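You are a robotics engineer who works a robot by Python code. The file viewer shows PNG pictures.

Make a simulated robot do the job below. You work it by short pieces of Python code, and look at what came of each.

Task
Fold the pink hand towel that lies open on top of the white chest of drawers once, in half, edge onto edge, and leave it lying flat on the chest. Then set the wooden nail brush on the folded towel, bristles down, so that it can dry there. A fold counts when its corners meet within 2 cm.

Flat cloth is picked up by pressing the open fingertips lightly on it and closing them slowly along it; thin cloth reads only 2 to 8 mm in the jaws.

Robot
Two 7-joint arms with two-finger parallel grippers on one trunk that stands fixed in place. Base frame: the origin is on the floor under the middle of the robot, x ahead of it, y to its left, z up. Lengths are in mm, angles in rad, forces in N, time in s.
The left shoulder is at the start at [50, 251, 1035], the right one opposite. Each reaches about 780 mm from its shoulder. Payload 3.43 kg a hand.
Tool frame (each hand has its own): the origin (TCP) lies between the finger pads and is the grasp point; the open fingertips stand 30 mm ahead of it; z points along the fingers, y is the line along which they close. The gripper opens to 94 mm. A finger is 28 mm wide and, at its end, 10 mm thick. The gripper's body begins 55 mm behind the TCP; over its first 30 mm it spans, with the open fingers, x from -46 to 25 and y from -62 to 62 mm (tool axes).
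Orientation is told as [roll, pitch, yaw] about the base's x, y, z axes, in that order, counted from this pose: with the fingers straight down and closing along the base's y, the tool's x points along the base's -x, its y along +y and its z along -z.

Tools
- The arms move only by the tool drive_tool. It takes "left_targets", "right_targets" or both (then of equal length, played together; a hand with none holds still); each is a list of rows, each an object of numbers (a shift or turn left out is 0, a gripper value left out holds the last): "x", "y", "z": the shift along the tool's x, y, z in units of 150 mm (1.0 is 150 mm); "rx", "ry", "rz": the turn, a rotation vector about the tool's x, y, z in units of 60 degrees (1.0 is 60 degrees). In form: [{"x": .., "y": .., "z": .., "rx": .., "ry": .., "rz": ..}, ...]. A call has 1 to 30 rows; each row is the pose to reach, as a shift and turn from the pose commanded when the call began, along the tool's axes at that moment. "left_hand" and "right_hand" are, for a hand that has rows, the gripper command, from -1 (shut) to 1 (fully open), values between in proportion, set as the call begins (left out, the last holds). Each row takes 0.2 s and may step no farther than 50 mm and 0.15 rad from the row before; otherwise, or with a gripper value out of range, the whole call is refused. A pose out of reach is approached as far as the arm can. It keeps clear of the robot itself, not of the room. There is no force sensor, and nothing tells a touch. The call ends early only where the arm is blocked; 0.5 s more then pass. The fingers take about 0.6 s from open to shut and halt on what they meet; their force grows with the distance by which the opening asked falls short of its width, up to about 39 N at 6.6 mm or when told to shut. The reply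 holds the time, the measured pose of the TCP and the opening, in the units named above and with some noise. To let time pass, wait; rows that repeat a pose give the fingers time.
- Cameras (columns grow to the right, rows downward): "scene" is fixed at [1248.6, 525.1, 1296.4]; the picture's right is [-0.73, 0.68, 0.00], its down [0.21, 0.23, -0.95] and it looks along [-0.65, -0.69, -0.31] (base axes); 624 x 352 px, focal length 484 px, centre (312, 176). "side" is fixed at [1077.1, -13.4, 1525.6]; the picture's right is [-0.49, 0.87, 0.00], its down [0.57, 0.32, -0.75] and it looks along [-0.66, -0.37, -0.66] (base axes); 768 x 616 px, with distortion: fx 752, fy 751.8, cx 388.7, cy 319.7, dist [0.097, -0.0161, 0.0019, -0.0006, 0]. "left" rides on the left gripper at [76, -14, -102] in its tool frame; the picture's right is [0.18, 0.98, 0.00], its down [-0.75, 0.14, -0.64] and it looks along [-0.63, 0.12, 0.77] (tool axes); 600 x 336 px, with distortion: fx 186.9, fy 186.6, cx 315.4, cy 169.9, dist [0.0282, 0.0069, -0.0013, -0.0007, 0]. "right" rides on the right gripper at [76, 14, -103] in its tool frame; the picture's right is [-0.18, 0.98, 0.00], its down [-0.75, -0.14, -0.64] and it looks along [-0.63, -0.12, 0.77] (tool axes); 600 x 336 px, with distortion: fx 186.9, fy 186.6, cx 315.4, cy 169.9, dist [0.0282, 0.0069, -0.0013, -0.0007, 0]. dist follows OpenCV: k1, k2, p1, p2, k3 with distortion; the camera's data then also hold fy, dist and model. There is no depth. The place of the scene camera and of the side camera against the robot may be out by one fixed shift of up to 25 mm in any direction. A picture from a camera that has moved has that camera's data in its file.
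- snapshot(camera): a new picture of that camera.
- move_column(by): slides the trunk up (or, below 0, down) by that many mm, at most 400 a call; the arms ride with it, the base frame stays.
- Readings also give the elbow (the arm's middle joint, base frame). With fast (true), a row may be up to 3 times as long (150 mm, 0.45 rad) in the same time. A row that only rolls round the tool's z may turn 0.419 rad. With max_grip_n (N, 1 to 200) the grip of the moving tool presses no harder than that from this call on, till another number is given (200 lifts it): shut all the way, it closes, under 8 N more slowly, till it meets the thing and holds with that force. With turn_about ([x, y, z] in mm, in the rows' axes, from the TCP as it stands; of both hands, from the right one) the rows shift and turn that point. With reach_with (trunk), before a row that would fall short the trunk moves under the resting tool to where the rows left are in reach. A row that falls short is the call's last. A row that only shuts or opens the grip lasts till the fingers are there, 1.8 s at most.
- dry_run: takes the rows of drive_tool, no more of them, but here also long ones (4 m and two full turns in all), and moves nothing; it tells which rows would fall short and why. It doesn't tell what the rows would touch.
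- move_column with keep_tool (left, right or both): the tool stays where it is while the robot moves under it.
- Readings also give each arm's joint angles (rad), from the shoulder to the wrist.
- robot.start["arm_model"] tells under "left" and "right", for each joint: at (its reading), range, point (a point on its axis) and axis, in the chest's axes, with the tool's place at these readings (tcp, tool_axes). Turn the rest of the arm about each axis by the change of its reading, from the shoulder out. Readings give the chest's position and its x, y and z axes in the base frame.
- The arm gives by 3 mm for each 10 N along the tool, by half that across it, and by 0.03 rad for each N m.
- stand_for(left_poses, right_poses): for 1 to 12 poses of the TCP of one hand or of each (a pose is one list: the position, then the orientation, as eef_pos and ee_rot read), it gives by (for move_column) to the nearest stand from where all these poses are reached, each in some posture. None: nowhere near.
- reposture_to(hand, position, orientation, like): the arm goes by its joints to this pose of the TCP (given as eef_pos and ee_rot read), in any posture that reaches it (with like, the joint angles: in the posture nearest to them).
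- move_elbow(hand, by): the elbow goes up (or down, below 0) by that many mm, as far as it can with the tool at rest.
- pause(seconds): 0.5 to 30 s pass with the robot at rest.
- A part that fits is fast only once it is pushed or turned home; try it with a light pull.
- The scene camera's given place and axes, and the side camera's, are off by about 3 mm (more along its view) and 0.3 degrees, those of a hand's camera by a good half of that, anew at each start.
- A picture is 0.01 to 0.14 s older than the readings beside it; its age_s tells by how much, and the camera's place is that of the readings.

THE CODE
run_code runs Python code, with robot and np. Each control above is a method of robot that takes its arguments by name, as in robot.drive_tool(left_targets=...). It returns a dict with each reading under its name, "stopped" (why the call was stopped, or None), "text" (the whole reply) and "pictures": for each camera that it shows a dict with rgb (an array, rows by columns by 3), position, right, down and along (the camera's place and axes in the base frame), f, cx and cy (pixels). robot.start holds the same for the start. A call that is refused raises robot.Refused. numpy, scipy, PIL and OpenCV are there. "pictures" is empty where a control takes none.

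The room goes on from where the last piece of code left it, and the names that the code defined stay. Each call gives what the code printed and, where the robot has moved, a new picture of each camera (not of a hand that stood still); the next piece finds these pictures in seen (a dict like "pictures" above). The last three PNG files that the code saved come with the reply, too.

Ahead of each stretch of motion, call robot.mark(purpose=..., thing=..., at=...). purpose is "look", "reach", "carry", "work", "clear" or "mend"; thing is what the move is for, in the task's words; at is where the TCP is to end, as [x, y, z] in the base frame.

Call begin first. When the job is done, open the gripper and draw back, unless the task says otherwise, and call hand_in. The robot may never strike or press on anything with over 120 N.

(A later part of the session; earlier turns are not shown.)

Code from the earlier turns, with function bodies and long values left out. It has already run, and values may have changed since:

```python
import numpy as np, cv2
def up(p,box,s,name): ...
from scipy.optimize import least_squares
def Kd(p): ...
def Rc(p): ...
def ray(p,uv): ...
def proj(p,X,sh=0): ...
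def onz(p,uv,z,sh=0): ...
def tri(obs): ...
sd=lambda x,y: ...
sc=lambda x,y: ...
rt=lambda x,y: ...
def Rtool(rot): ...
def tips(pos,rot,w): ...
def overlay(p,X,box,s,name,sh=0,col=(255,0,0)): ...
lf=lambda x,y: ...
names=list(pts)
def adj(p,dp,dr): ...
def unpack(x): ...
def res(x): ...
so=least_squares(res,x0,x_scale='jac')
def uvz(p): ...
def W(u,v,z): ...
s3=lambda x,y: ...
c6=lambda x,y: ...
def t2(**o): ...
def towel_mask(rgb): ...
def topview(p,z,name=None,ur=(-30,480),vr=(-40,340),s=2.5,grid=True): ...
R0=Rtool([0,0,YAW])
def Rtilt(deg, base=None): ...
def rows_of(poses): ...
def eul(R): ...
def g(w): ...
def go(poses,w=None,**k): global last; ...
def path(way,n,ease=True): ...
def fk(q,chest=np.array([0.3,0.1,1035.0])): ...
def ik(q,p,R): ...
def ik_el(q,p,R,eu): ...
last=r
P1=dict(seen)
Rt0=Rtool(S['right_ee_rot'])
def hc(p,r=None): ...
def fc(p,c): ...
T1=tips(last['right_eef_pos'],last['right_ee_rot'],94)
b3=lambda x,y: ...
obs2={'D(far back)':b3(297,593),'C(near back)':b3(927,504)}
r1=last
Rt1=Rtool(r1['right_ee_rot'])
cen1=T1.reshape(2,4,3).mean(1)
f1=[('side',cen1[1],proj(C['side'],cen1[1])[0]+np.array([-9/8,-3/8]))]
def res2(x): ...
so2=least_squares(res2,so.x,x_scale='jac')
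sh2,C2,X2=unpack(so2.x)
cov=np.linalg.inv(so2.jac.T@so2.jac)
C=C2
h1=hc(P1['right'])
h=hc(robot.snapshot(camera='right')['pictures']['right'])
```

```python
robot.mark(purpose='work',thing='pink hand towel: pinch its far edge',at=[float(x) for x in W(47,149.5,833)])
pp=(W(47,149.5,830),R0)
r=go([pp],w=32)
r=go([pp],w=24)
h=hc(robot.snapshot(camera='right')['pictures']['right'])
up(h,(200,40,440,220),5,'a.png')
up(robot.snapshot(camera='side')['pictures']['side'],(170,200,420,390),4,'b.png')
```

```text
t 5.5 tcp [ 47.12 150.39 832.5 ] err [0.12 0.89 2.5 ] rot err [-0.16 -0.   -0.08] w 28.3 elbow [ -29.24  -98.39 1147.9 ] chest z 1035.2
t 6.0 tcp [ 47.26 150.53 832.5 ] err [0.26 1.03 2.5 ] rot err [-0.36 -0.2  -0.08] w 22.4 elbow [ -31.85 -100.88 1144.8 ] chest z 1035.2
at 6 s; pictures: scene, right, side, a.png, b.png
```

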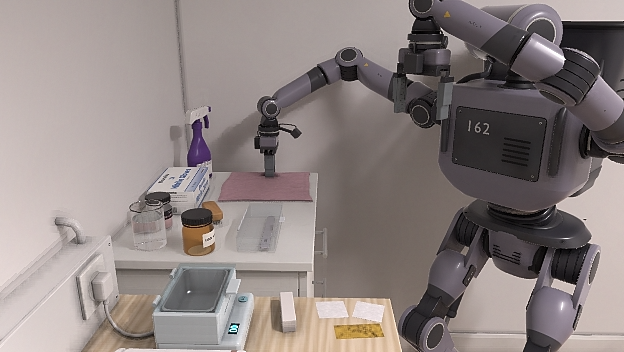

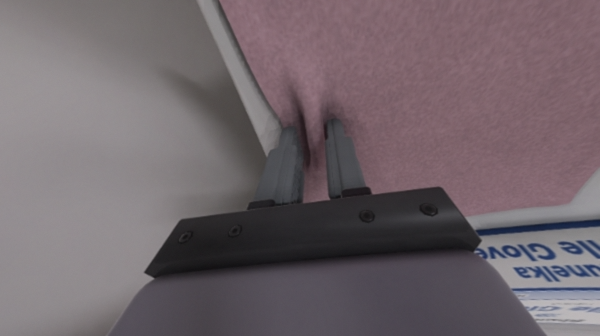

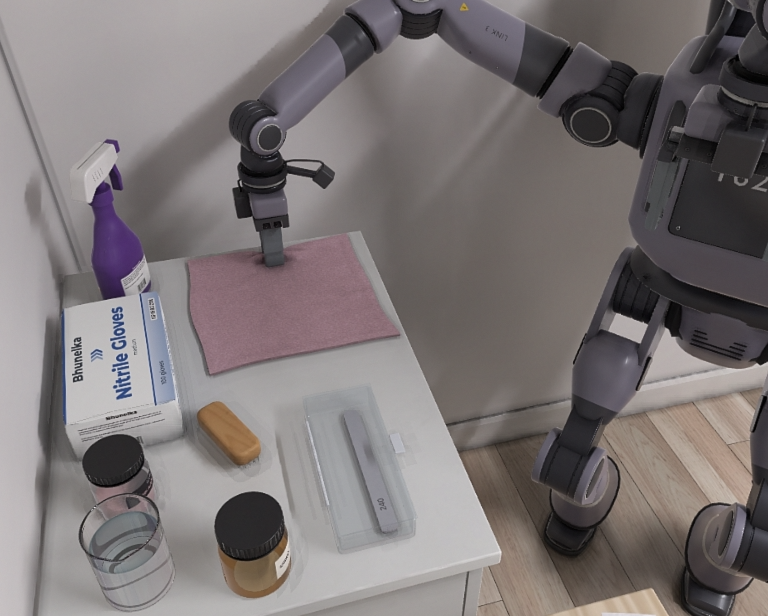

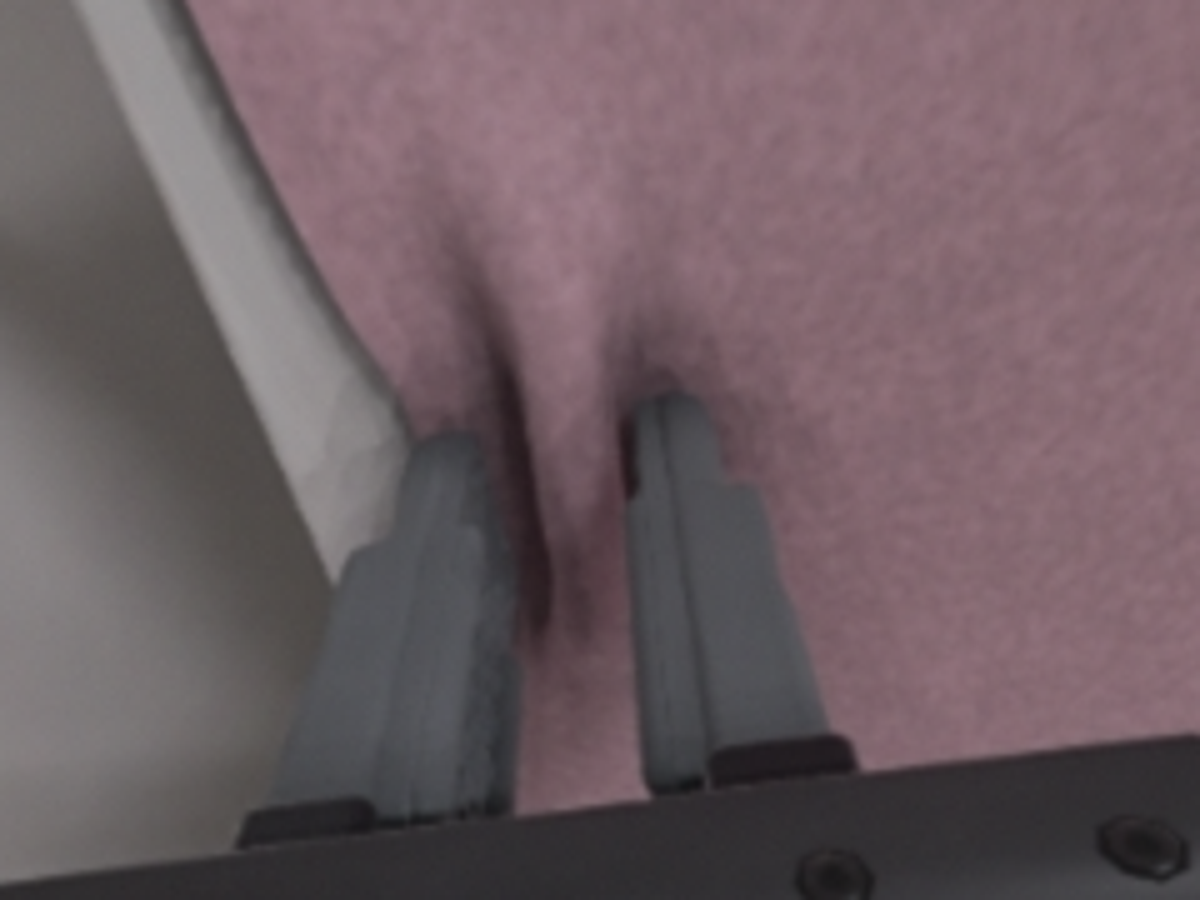

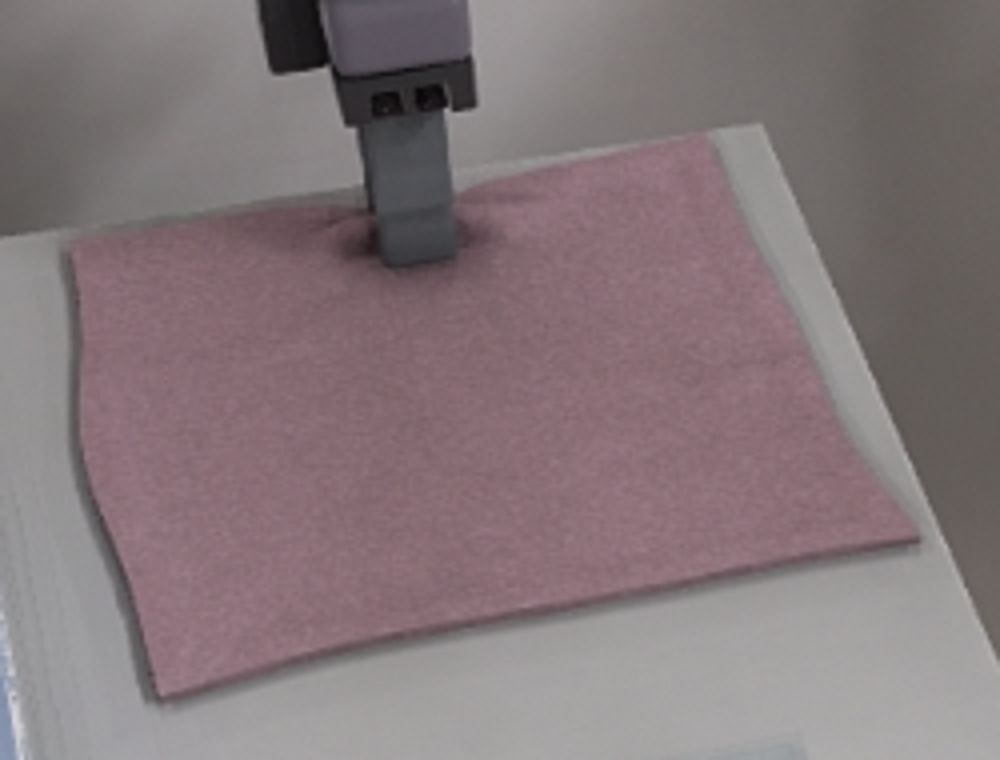

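```python
r=go([pp],w=14)
r=go([pp],w=0)
def views(sidebox=(150,170,430,400)):
    global Hs,Ss,Cs
    Hs=hc(robot.snapshot(camera='right')['pictures']['right'])
    Ss=fc(robot.snapshot(camera='side')['pictures']['side'],'side')
    Cs=fc(robot.snapshot(camera='scene')['pictures']['scene'],'scene')
    up(Hs,(140,0,540,230),3,'a.png');up(Ss,sidebox,4,'b.png');up(Cs,(200,110,340,220),7,'c.png')
views()
```

```text
t 7.4 tcp [ 47.4  150.11 832.6 ] err [0.4  0.61 2.6 ] rot err [-0.48 -0.25 -0.08] w 12.9 elbow [ -31.85 -100.88 1144.8 ] chest z 1035.2
t 12.7 tcp [ 47.19 150.6  832.5 ] err [0.19 1.1  2.5 ] rot err [-0.16 -0.16 -0.08] w 8.5 elbow [ -30.51  -99.1  1145.9 ] chest z 1035.2
at 13 s; pictures: scene, right, side, a.png, b.png, c.png
```

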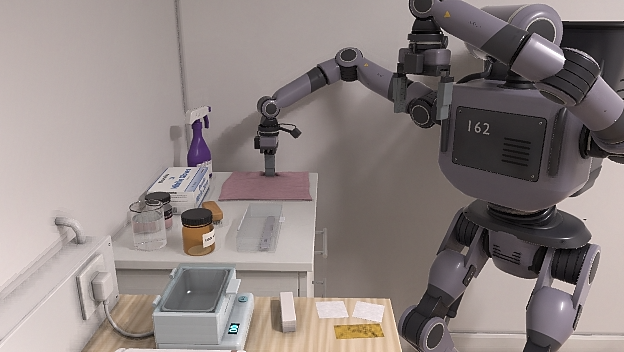

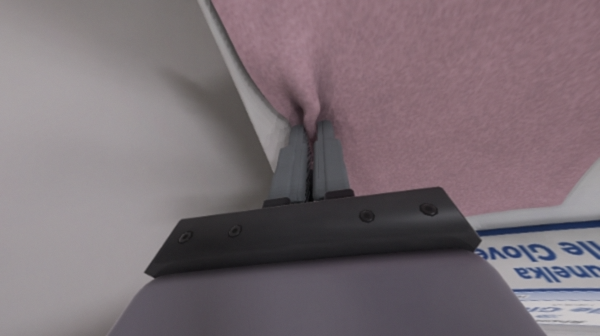

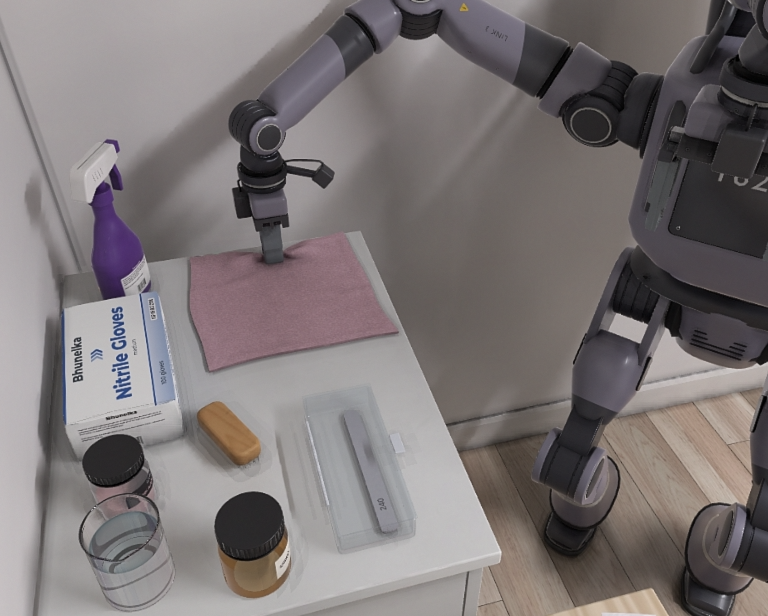

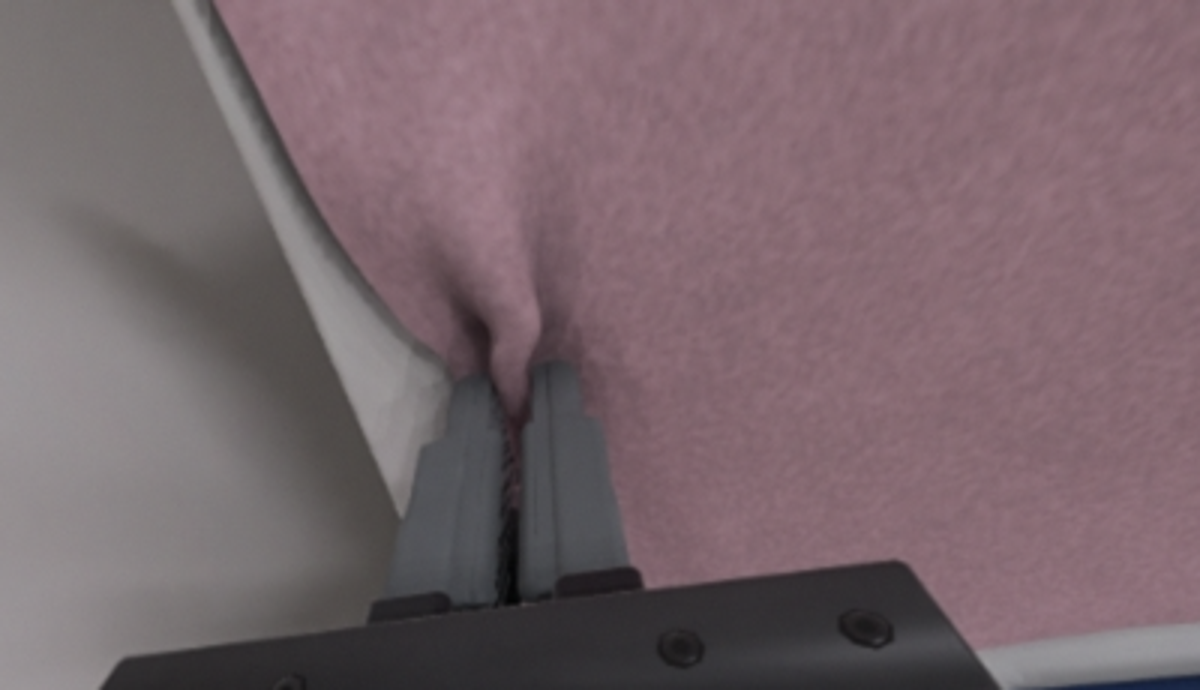

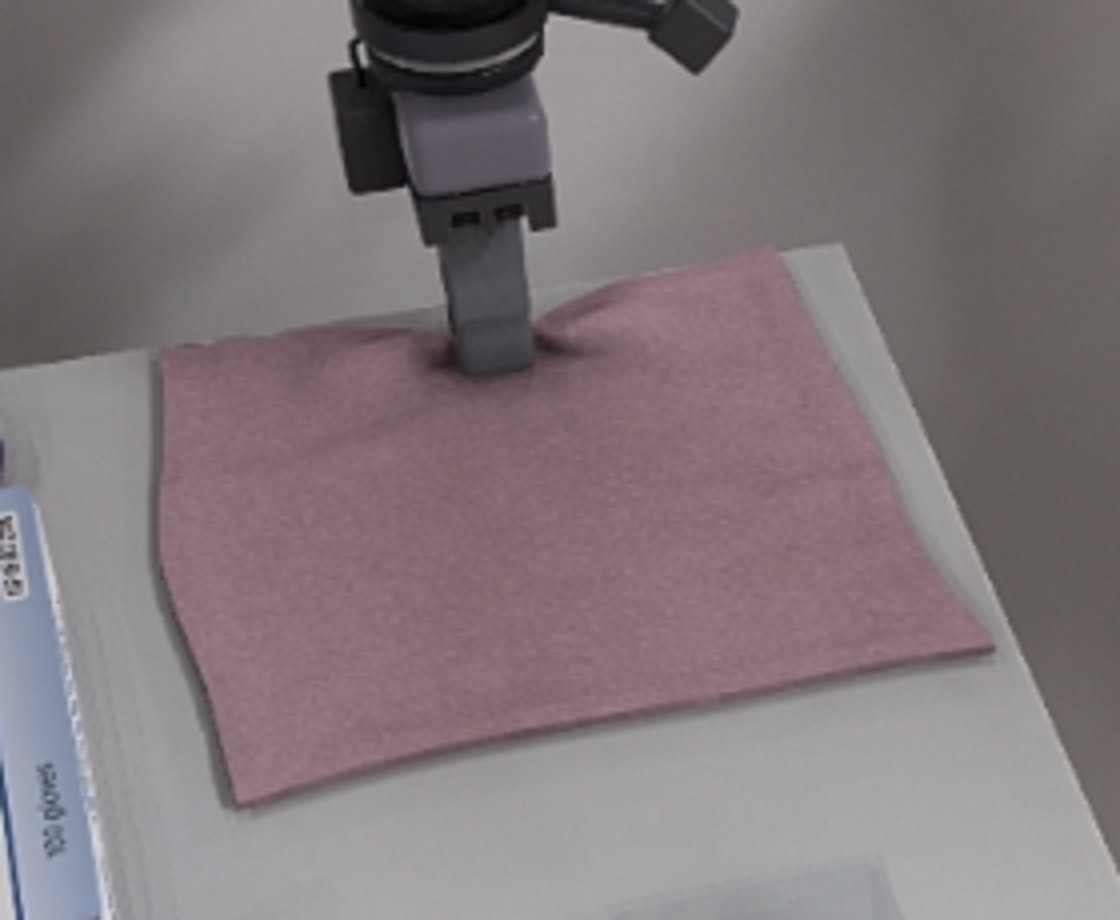

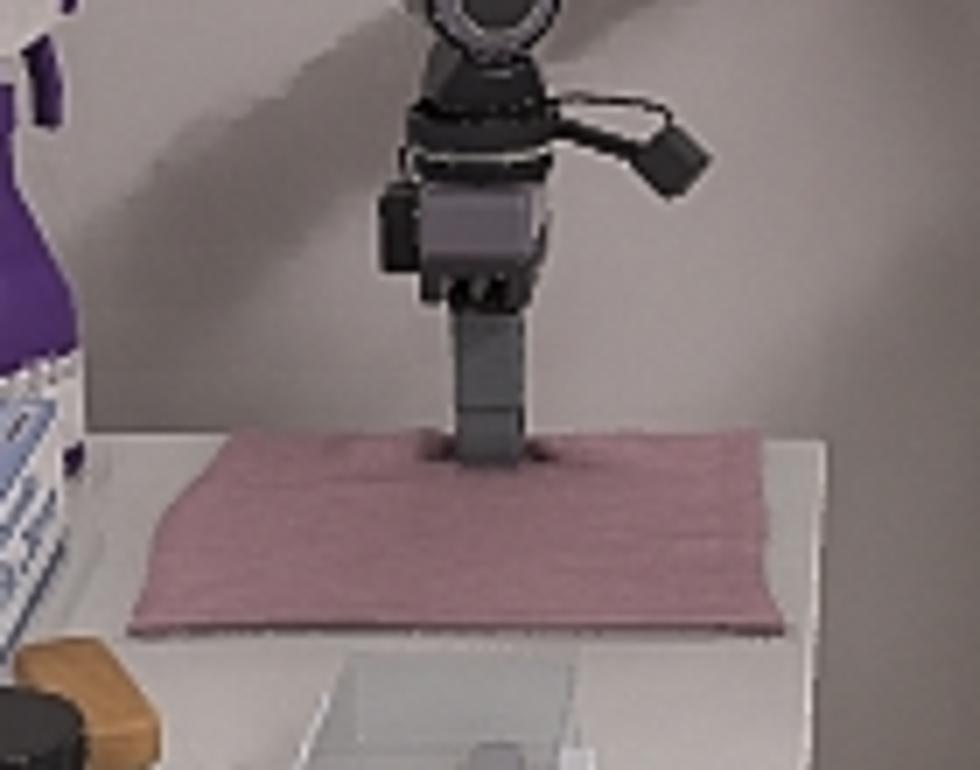

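```python
b4=lambda x,y:(150+x/4-.5,170+y/4-.5)
for n,uv in dict(A=b4(775,248),B=b4(994,646),C=b4(238,801),D=b4(160,350)).items(): print(n,uvz(onz(Ss,uv,804)))
Z0=833
robot.mark(purpose='work',thing='pink hand towel: fold the far edge onto the near edge',at=[float(x) for x in W(228,141,850)])
r=go(path([(W(55,149,Z0+35),R0),(W(85,147,Z0+78),R0),(W(130,145,Z0+105),R0)],9))
views((150,130,430,400))
```

```text
A [  8.83  28.62 804.  ]
B [266.17  10.2  804.  ]
C [271.17 269.93 804.  ]
D [ 12.6  274.51 804.  ]
max step 22.1 0.0
t 14.8 tcp [130.67 143.16 937.8 ] err [ 0.67 -1.84 -0.2 ] rot err [ 0.04 -0.12 -0.02] w 8.3 elbow [   7.29 -106.66 1201.  ] chest z 1035.0
at 15 s; pictures: scene, right, side, a.png, b.png, c.png
```

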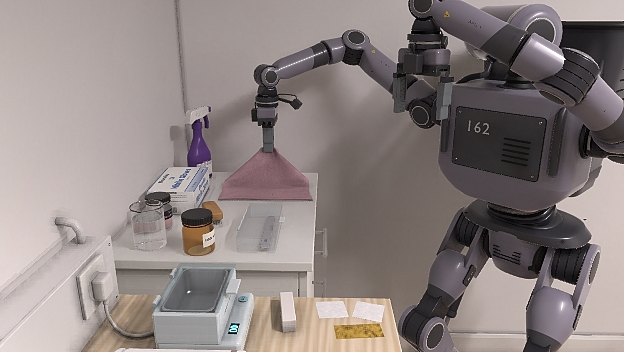

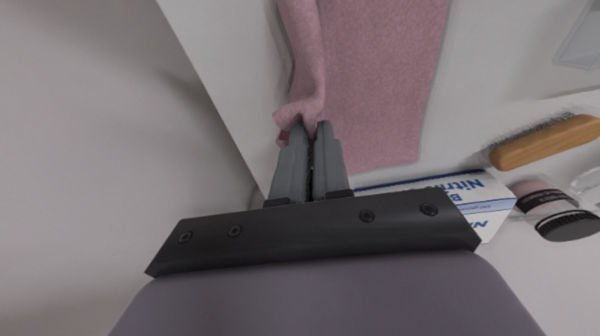

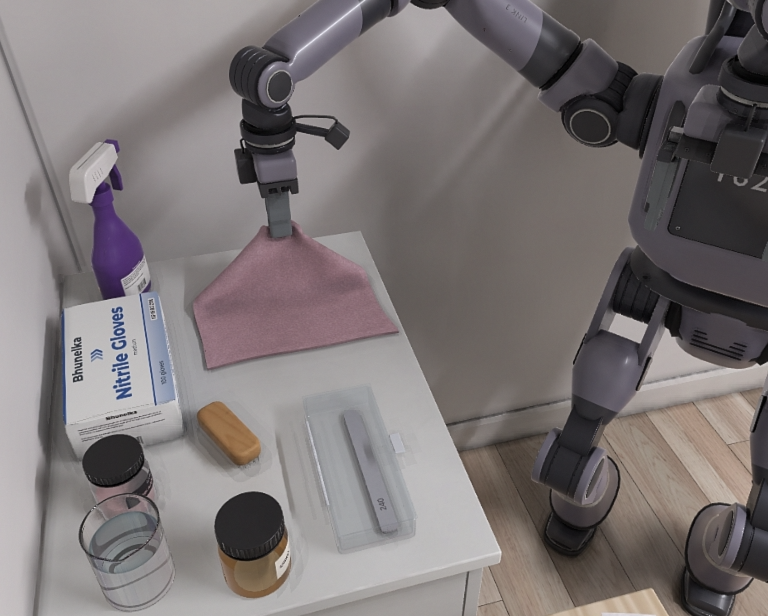

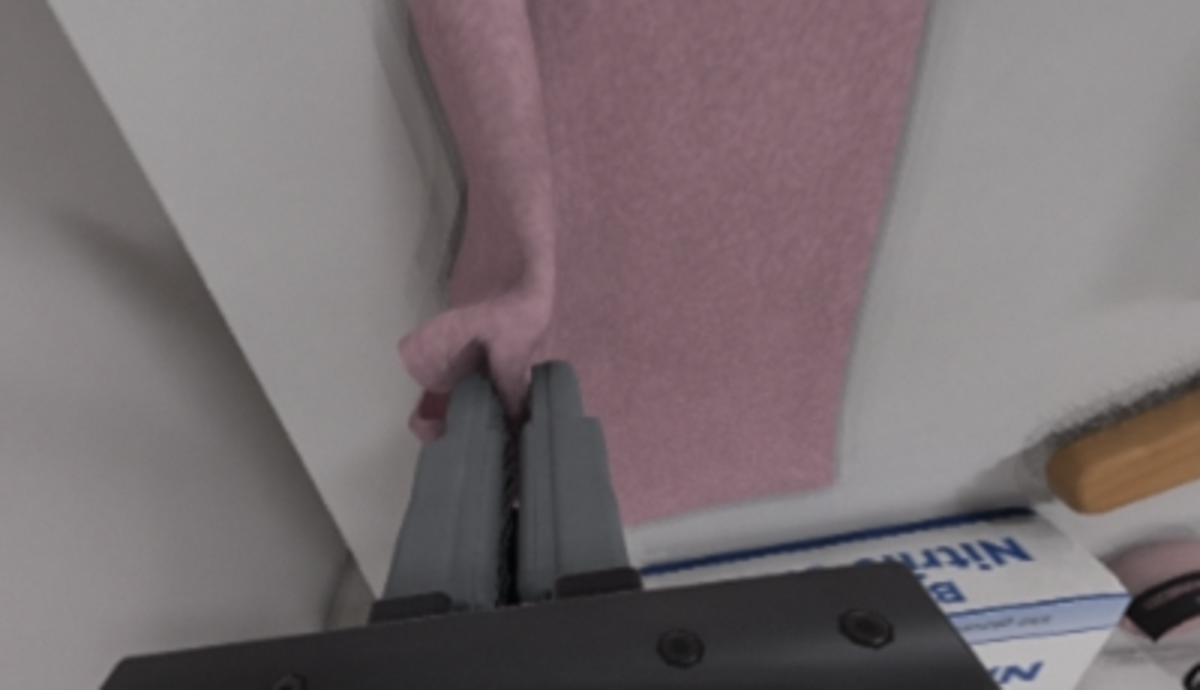

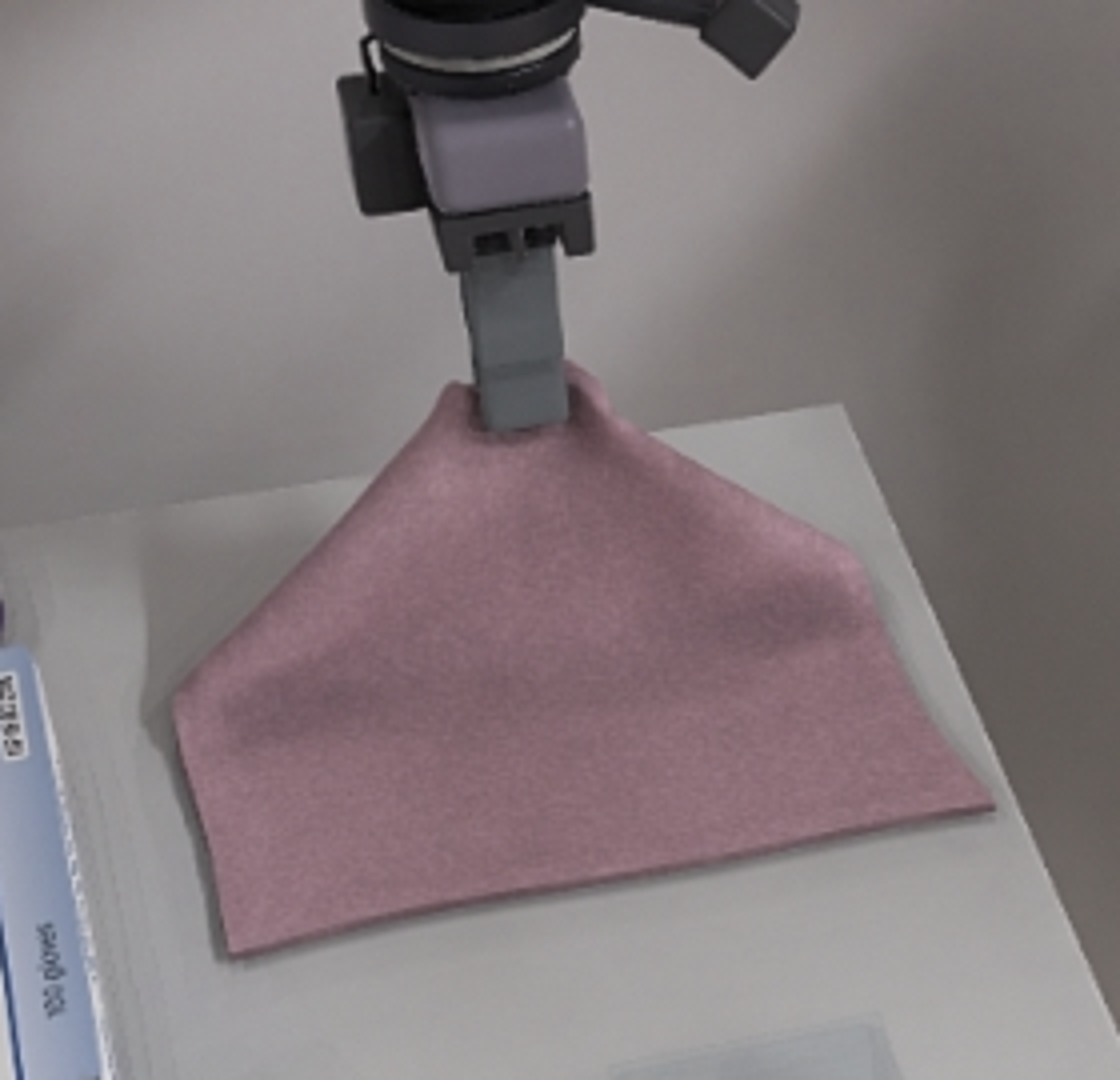

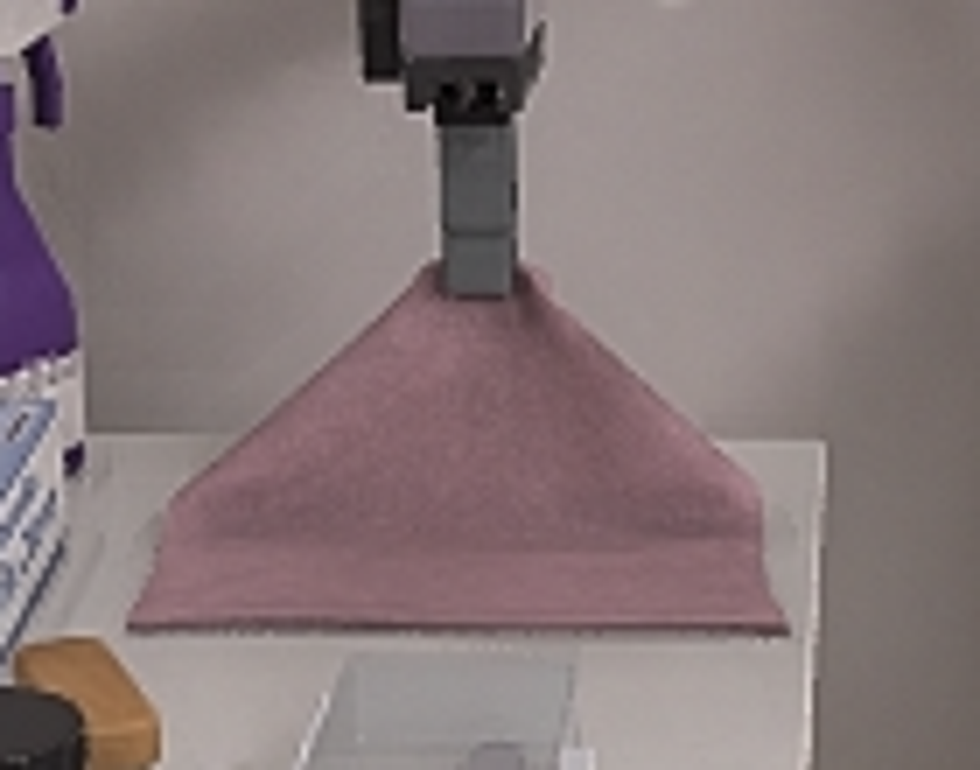

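```python
r=go(path([(W(168,143,Z0+88),R0),(W(200,141.5,Z0+56),R0),(W(217,141,Z0+17),R0)],9))
views((150,170,430,400))
```

```text
max step 19.8 0.0
t 17.8 tcp [217.73 140.47 849.1 ] err [ 0.73 -0.53 -0.9 ] rot err [ 0.04 -0.12 -0.02] w 8.3 elbow [  66.38  -65.67 1172.9 ] chest z 1035.4
at 18 s; pictures: scene, right, side, a.png, b.png, c.png
```

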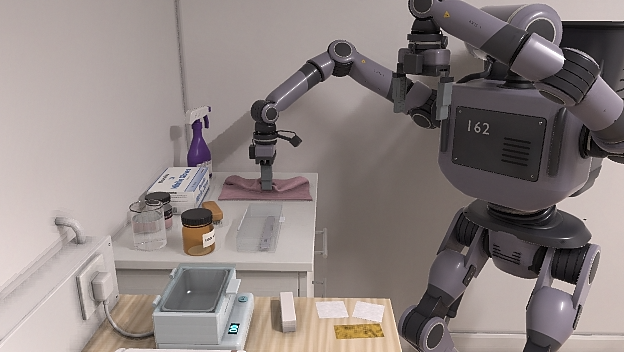

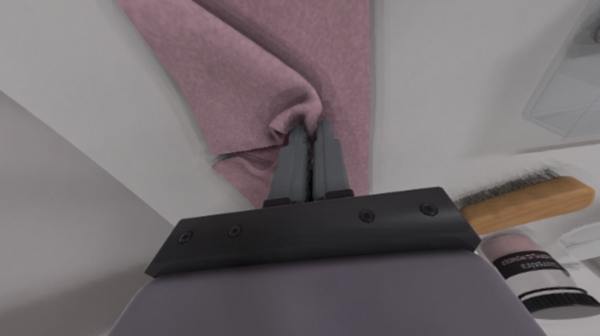

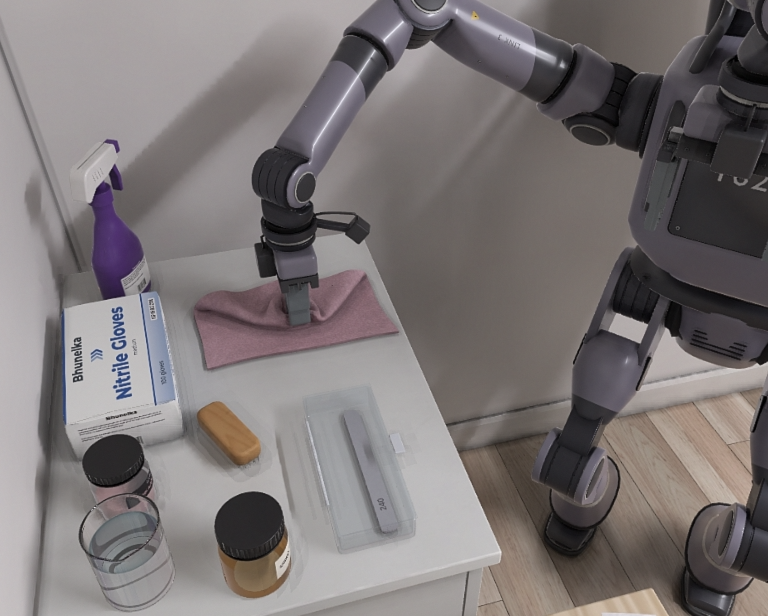

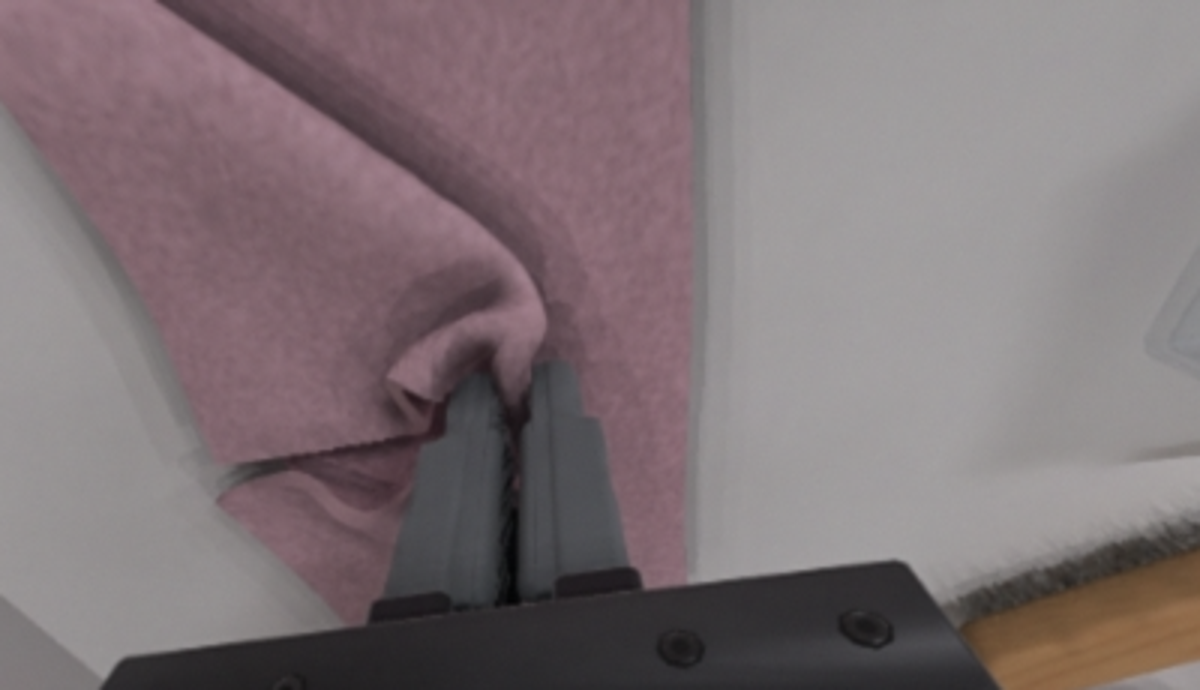

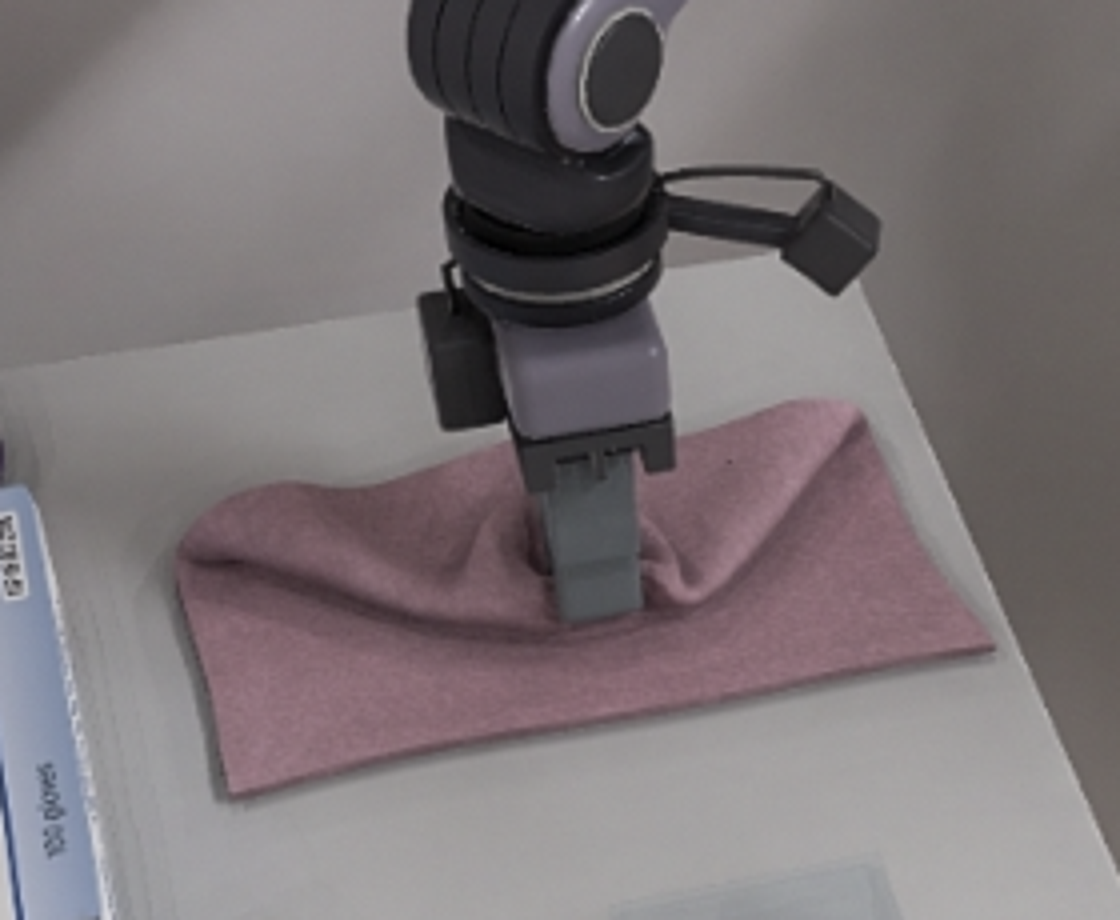

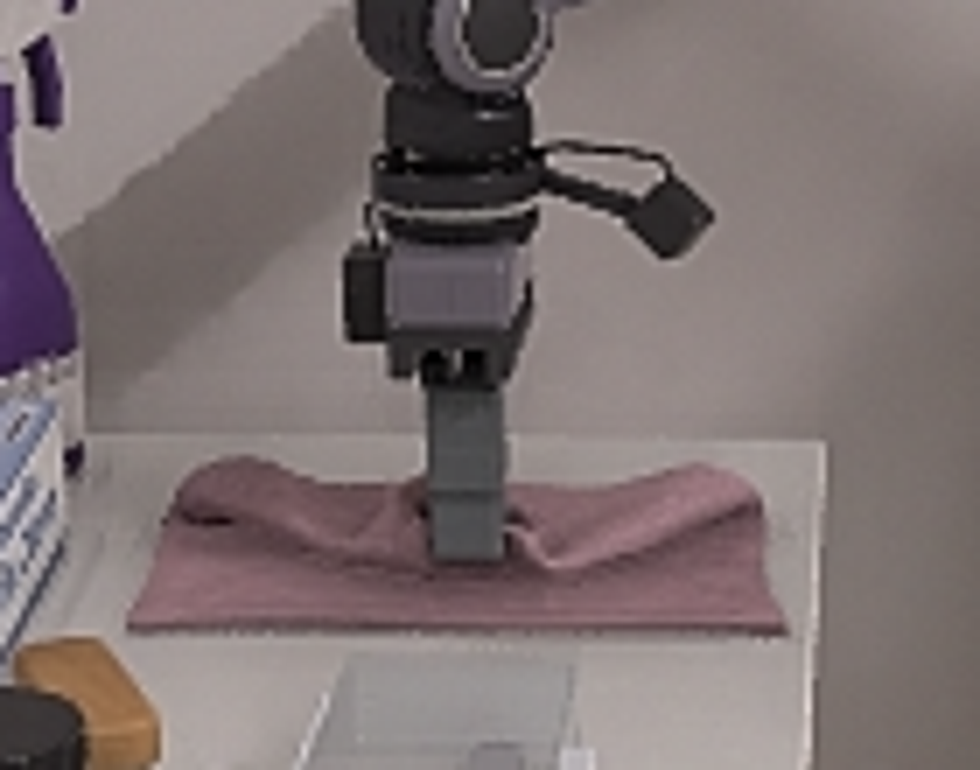

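```python
topview(Hs,808,'a.png',ur=(50,330),vr=(-20,320),s=3)
topview(Ss,804,'b.png',ur=(50,330),vr=(-20,320),s=3)
up(Hs,(190,80,350,220),7,'c.png')
```

```text
at 18 s; pictures: a.png, b.png, c.png
```

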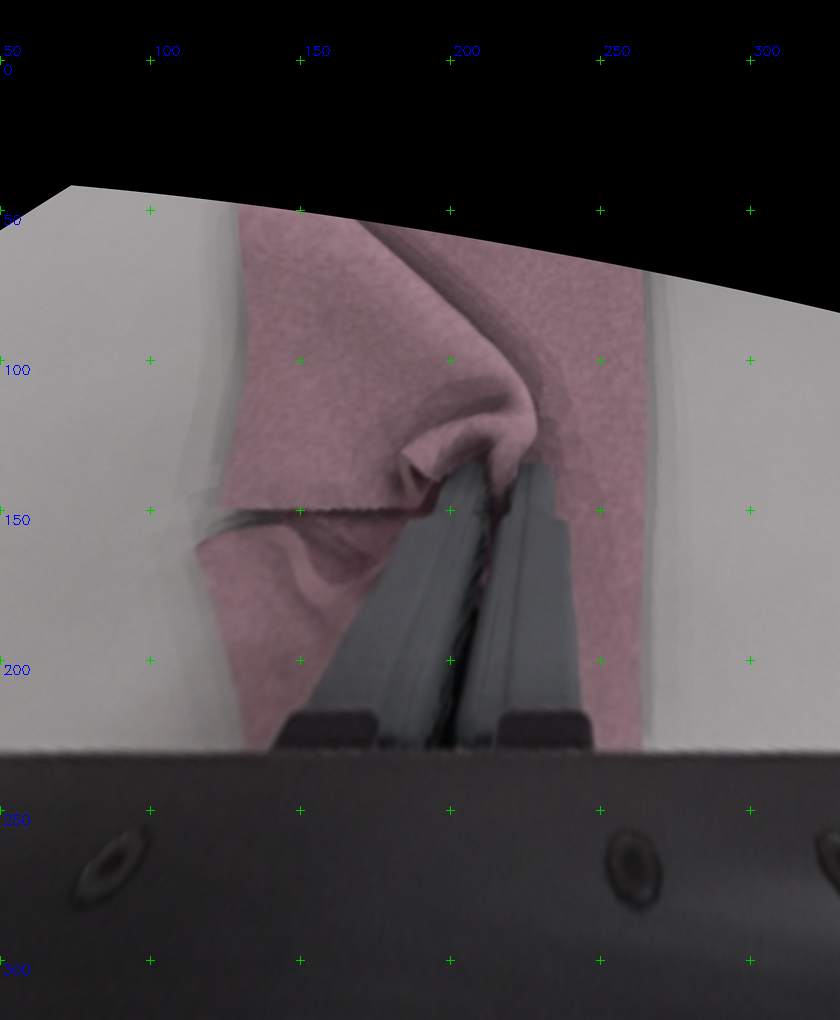

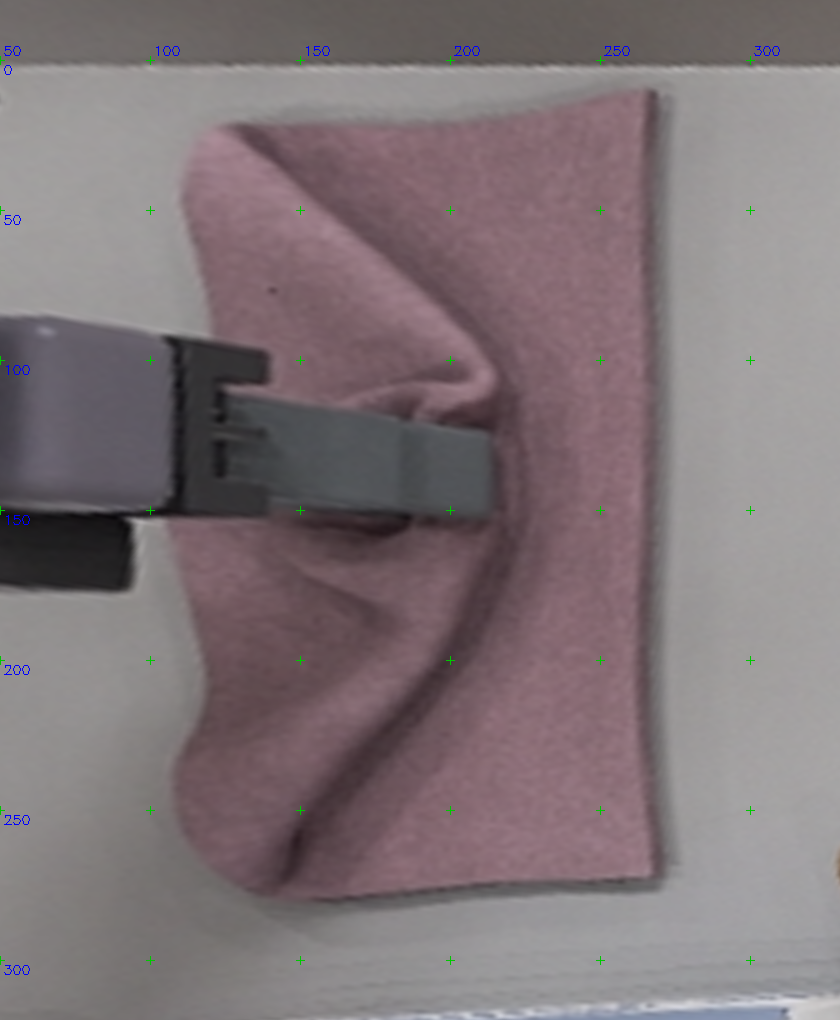

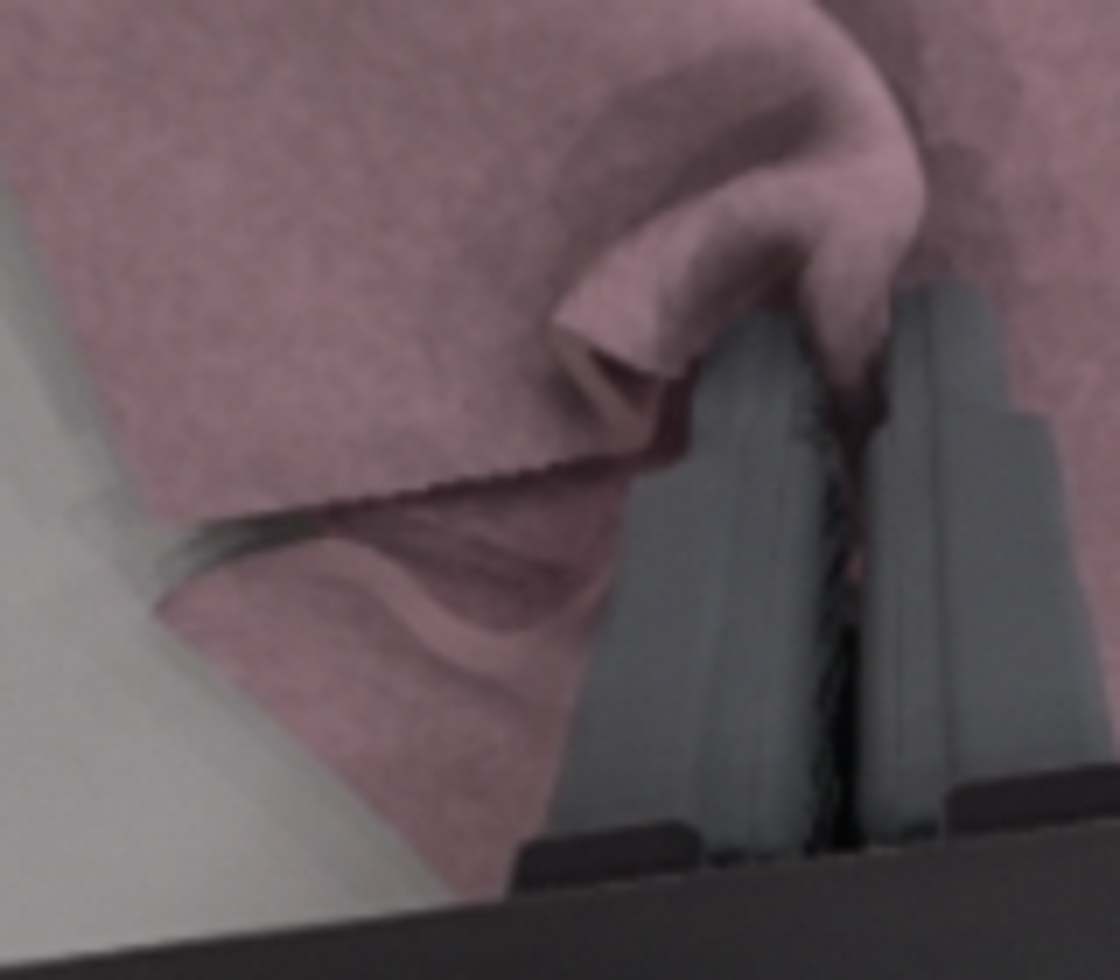

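```python
robot.mark(purpose='clear',thing='pink hand towel',at=[float(x) for x in W(224,141,885)])
r=go([(W(220,141,849),R0)],w=30)
r=go(path([(W(223,141,875),R0),(W(190,139,898),R0),(W(128,135,893),R0)],8),w=36)
views((150,170,430,400))
```

```text
t 18.5 tcp [220.13 141.34 846.9 ] err [ 0.13  0.34 -2.1 ] rot err [ 0.04 -0.12 -0.02] w 30.0 elbow [  68.08  -65.66 1169.3 ] chest z 1035.3
max step 24.3 0.0
t 20.7 tcp [128.81 134.03 891.8 ] err [ 0.81 -0.97 -1.2 ] rot err [ 0.12 -0.2  -0.02] w 36.2 elbow [  -4.97 -102.14 1175.2 ] chest z 1035.0
at 21 s; pictures: scene, right, side, a.png, b.png, c.png
```

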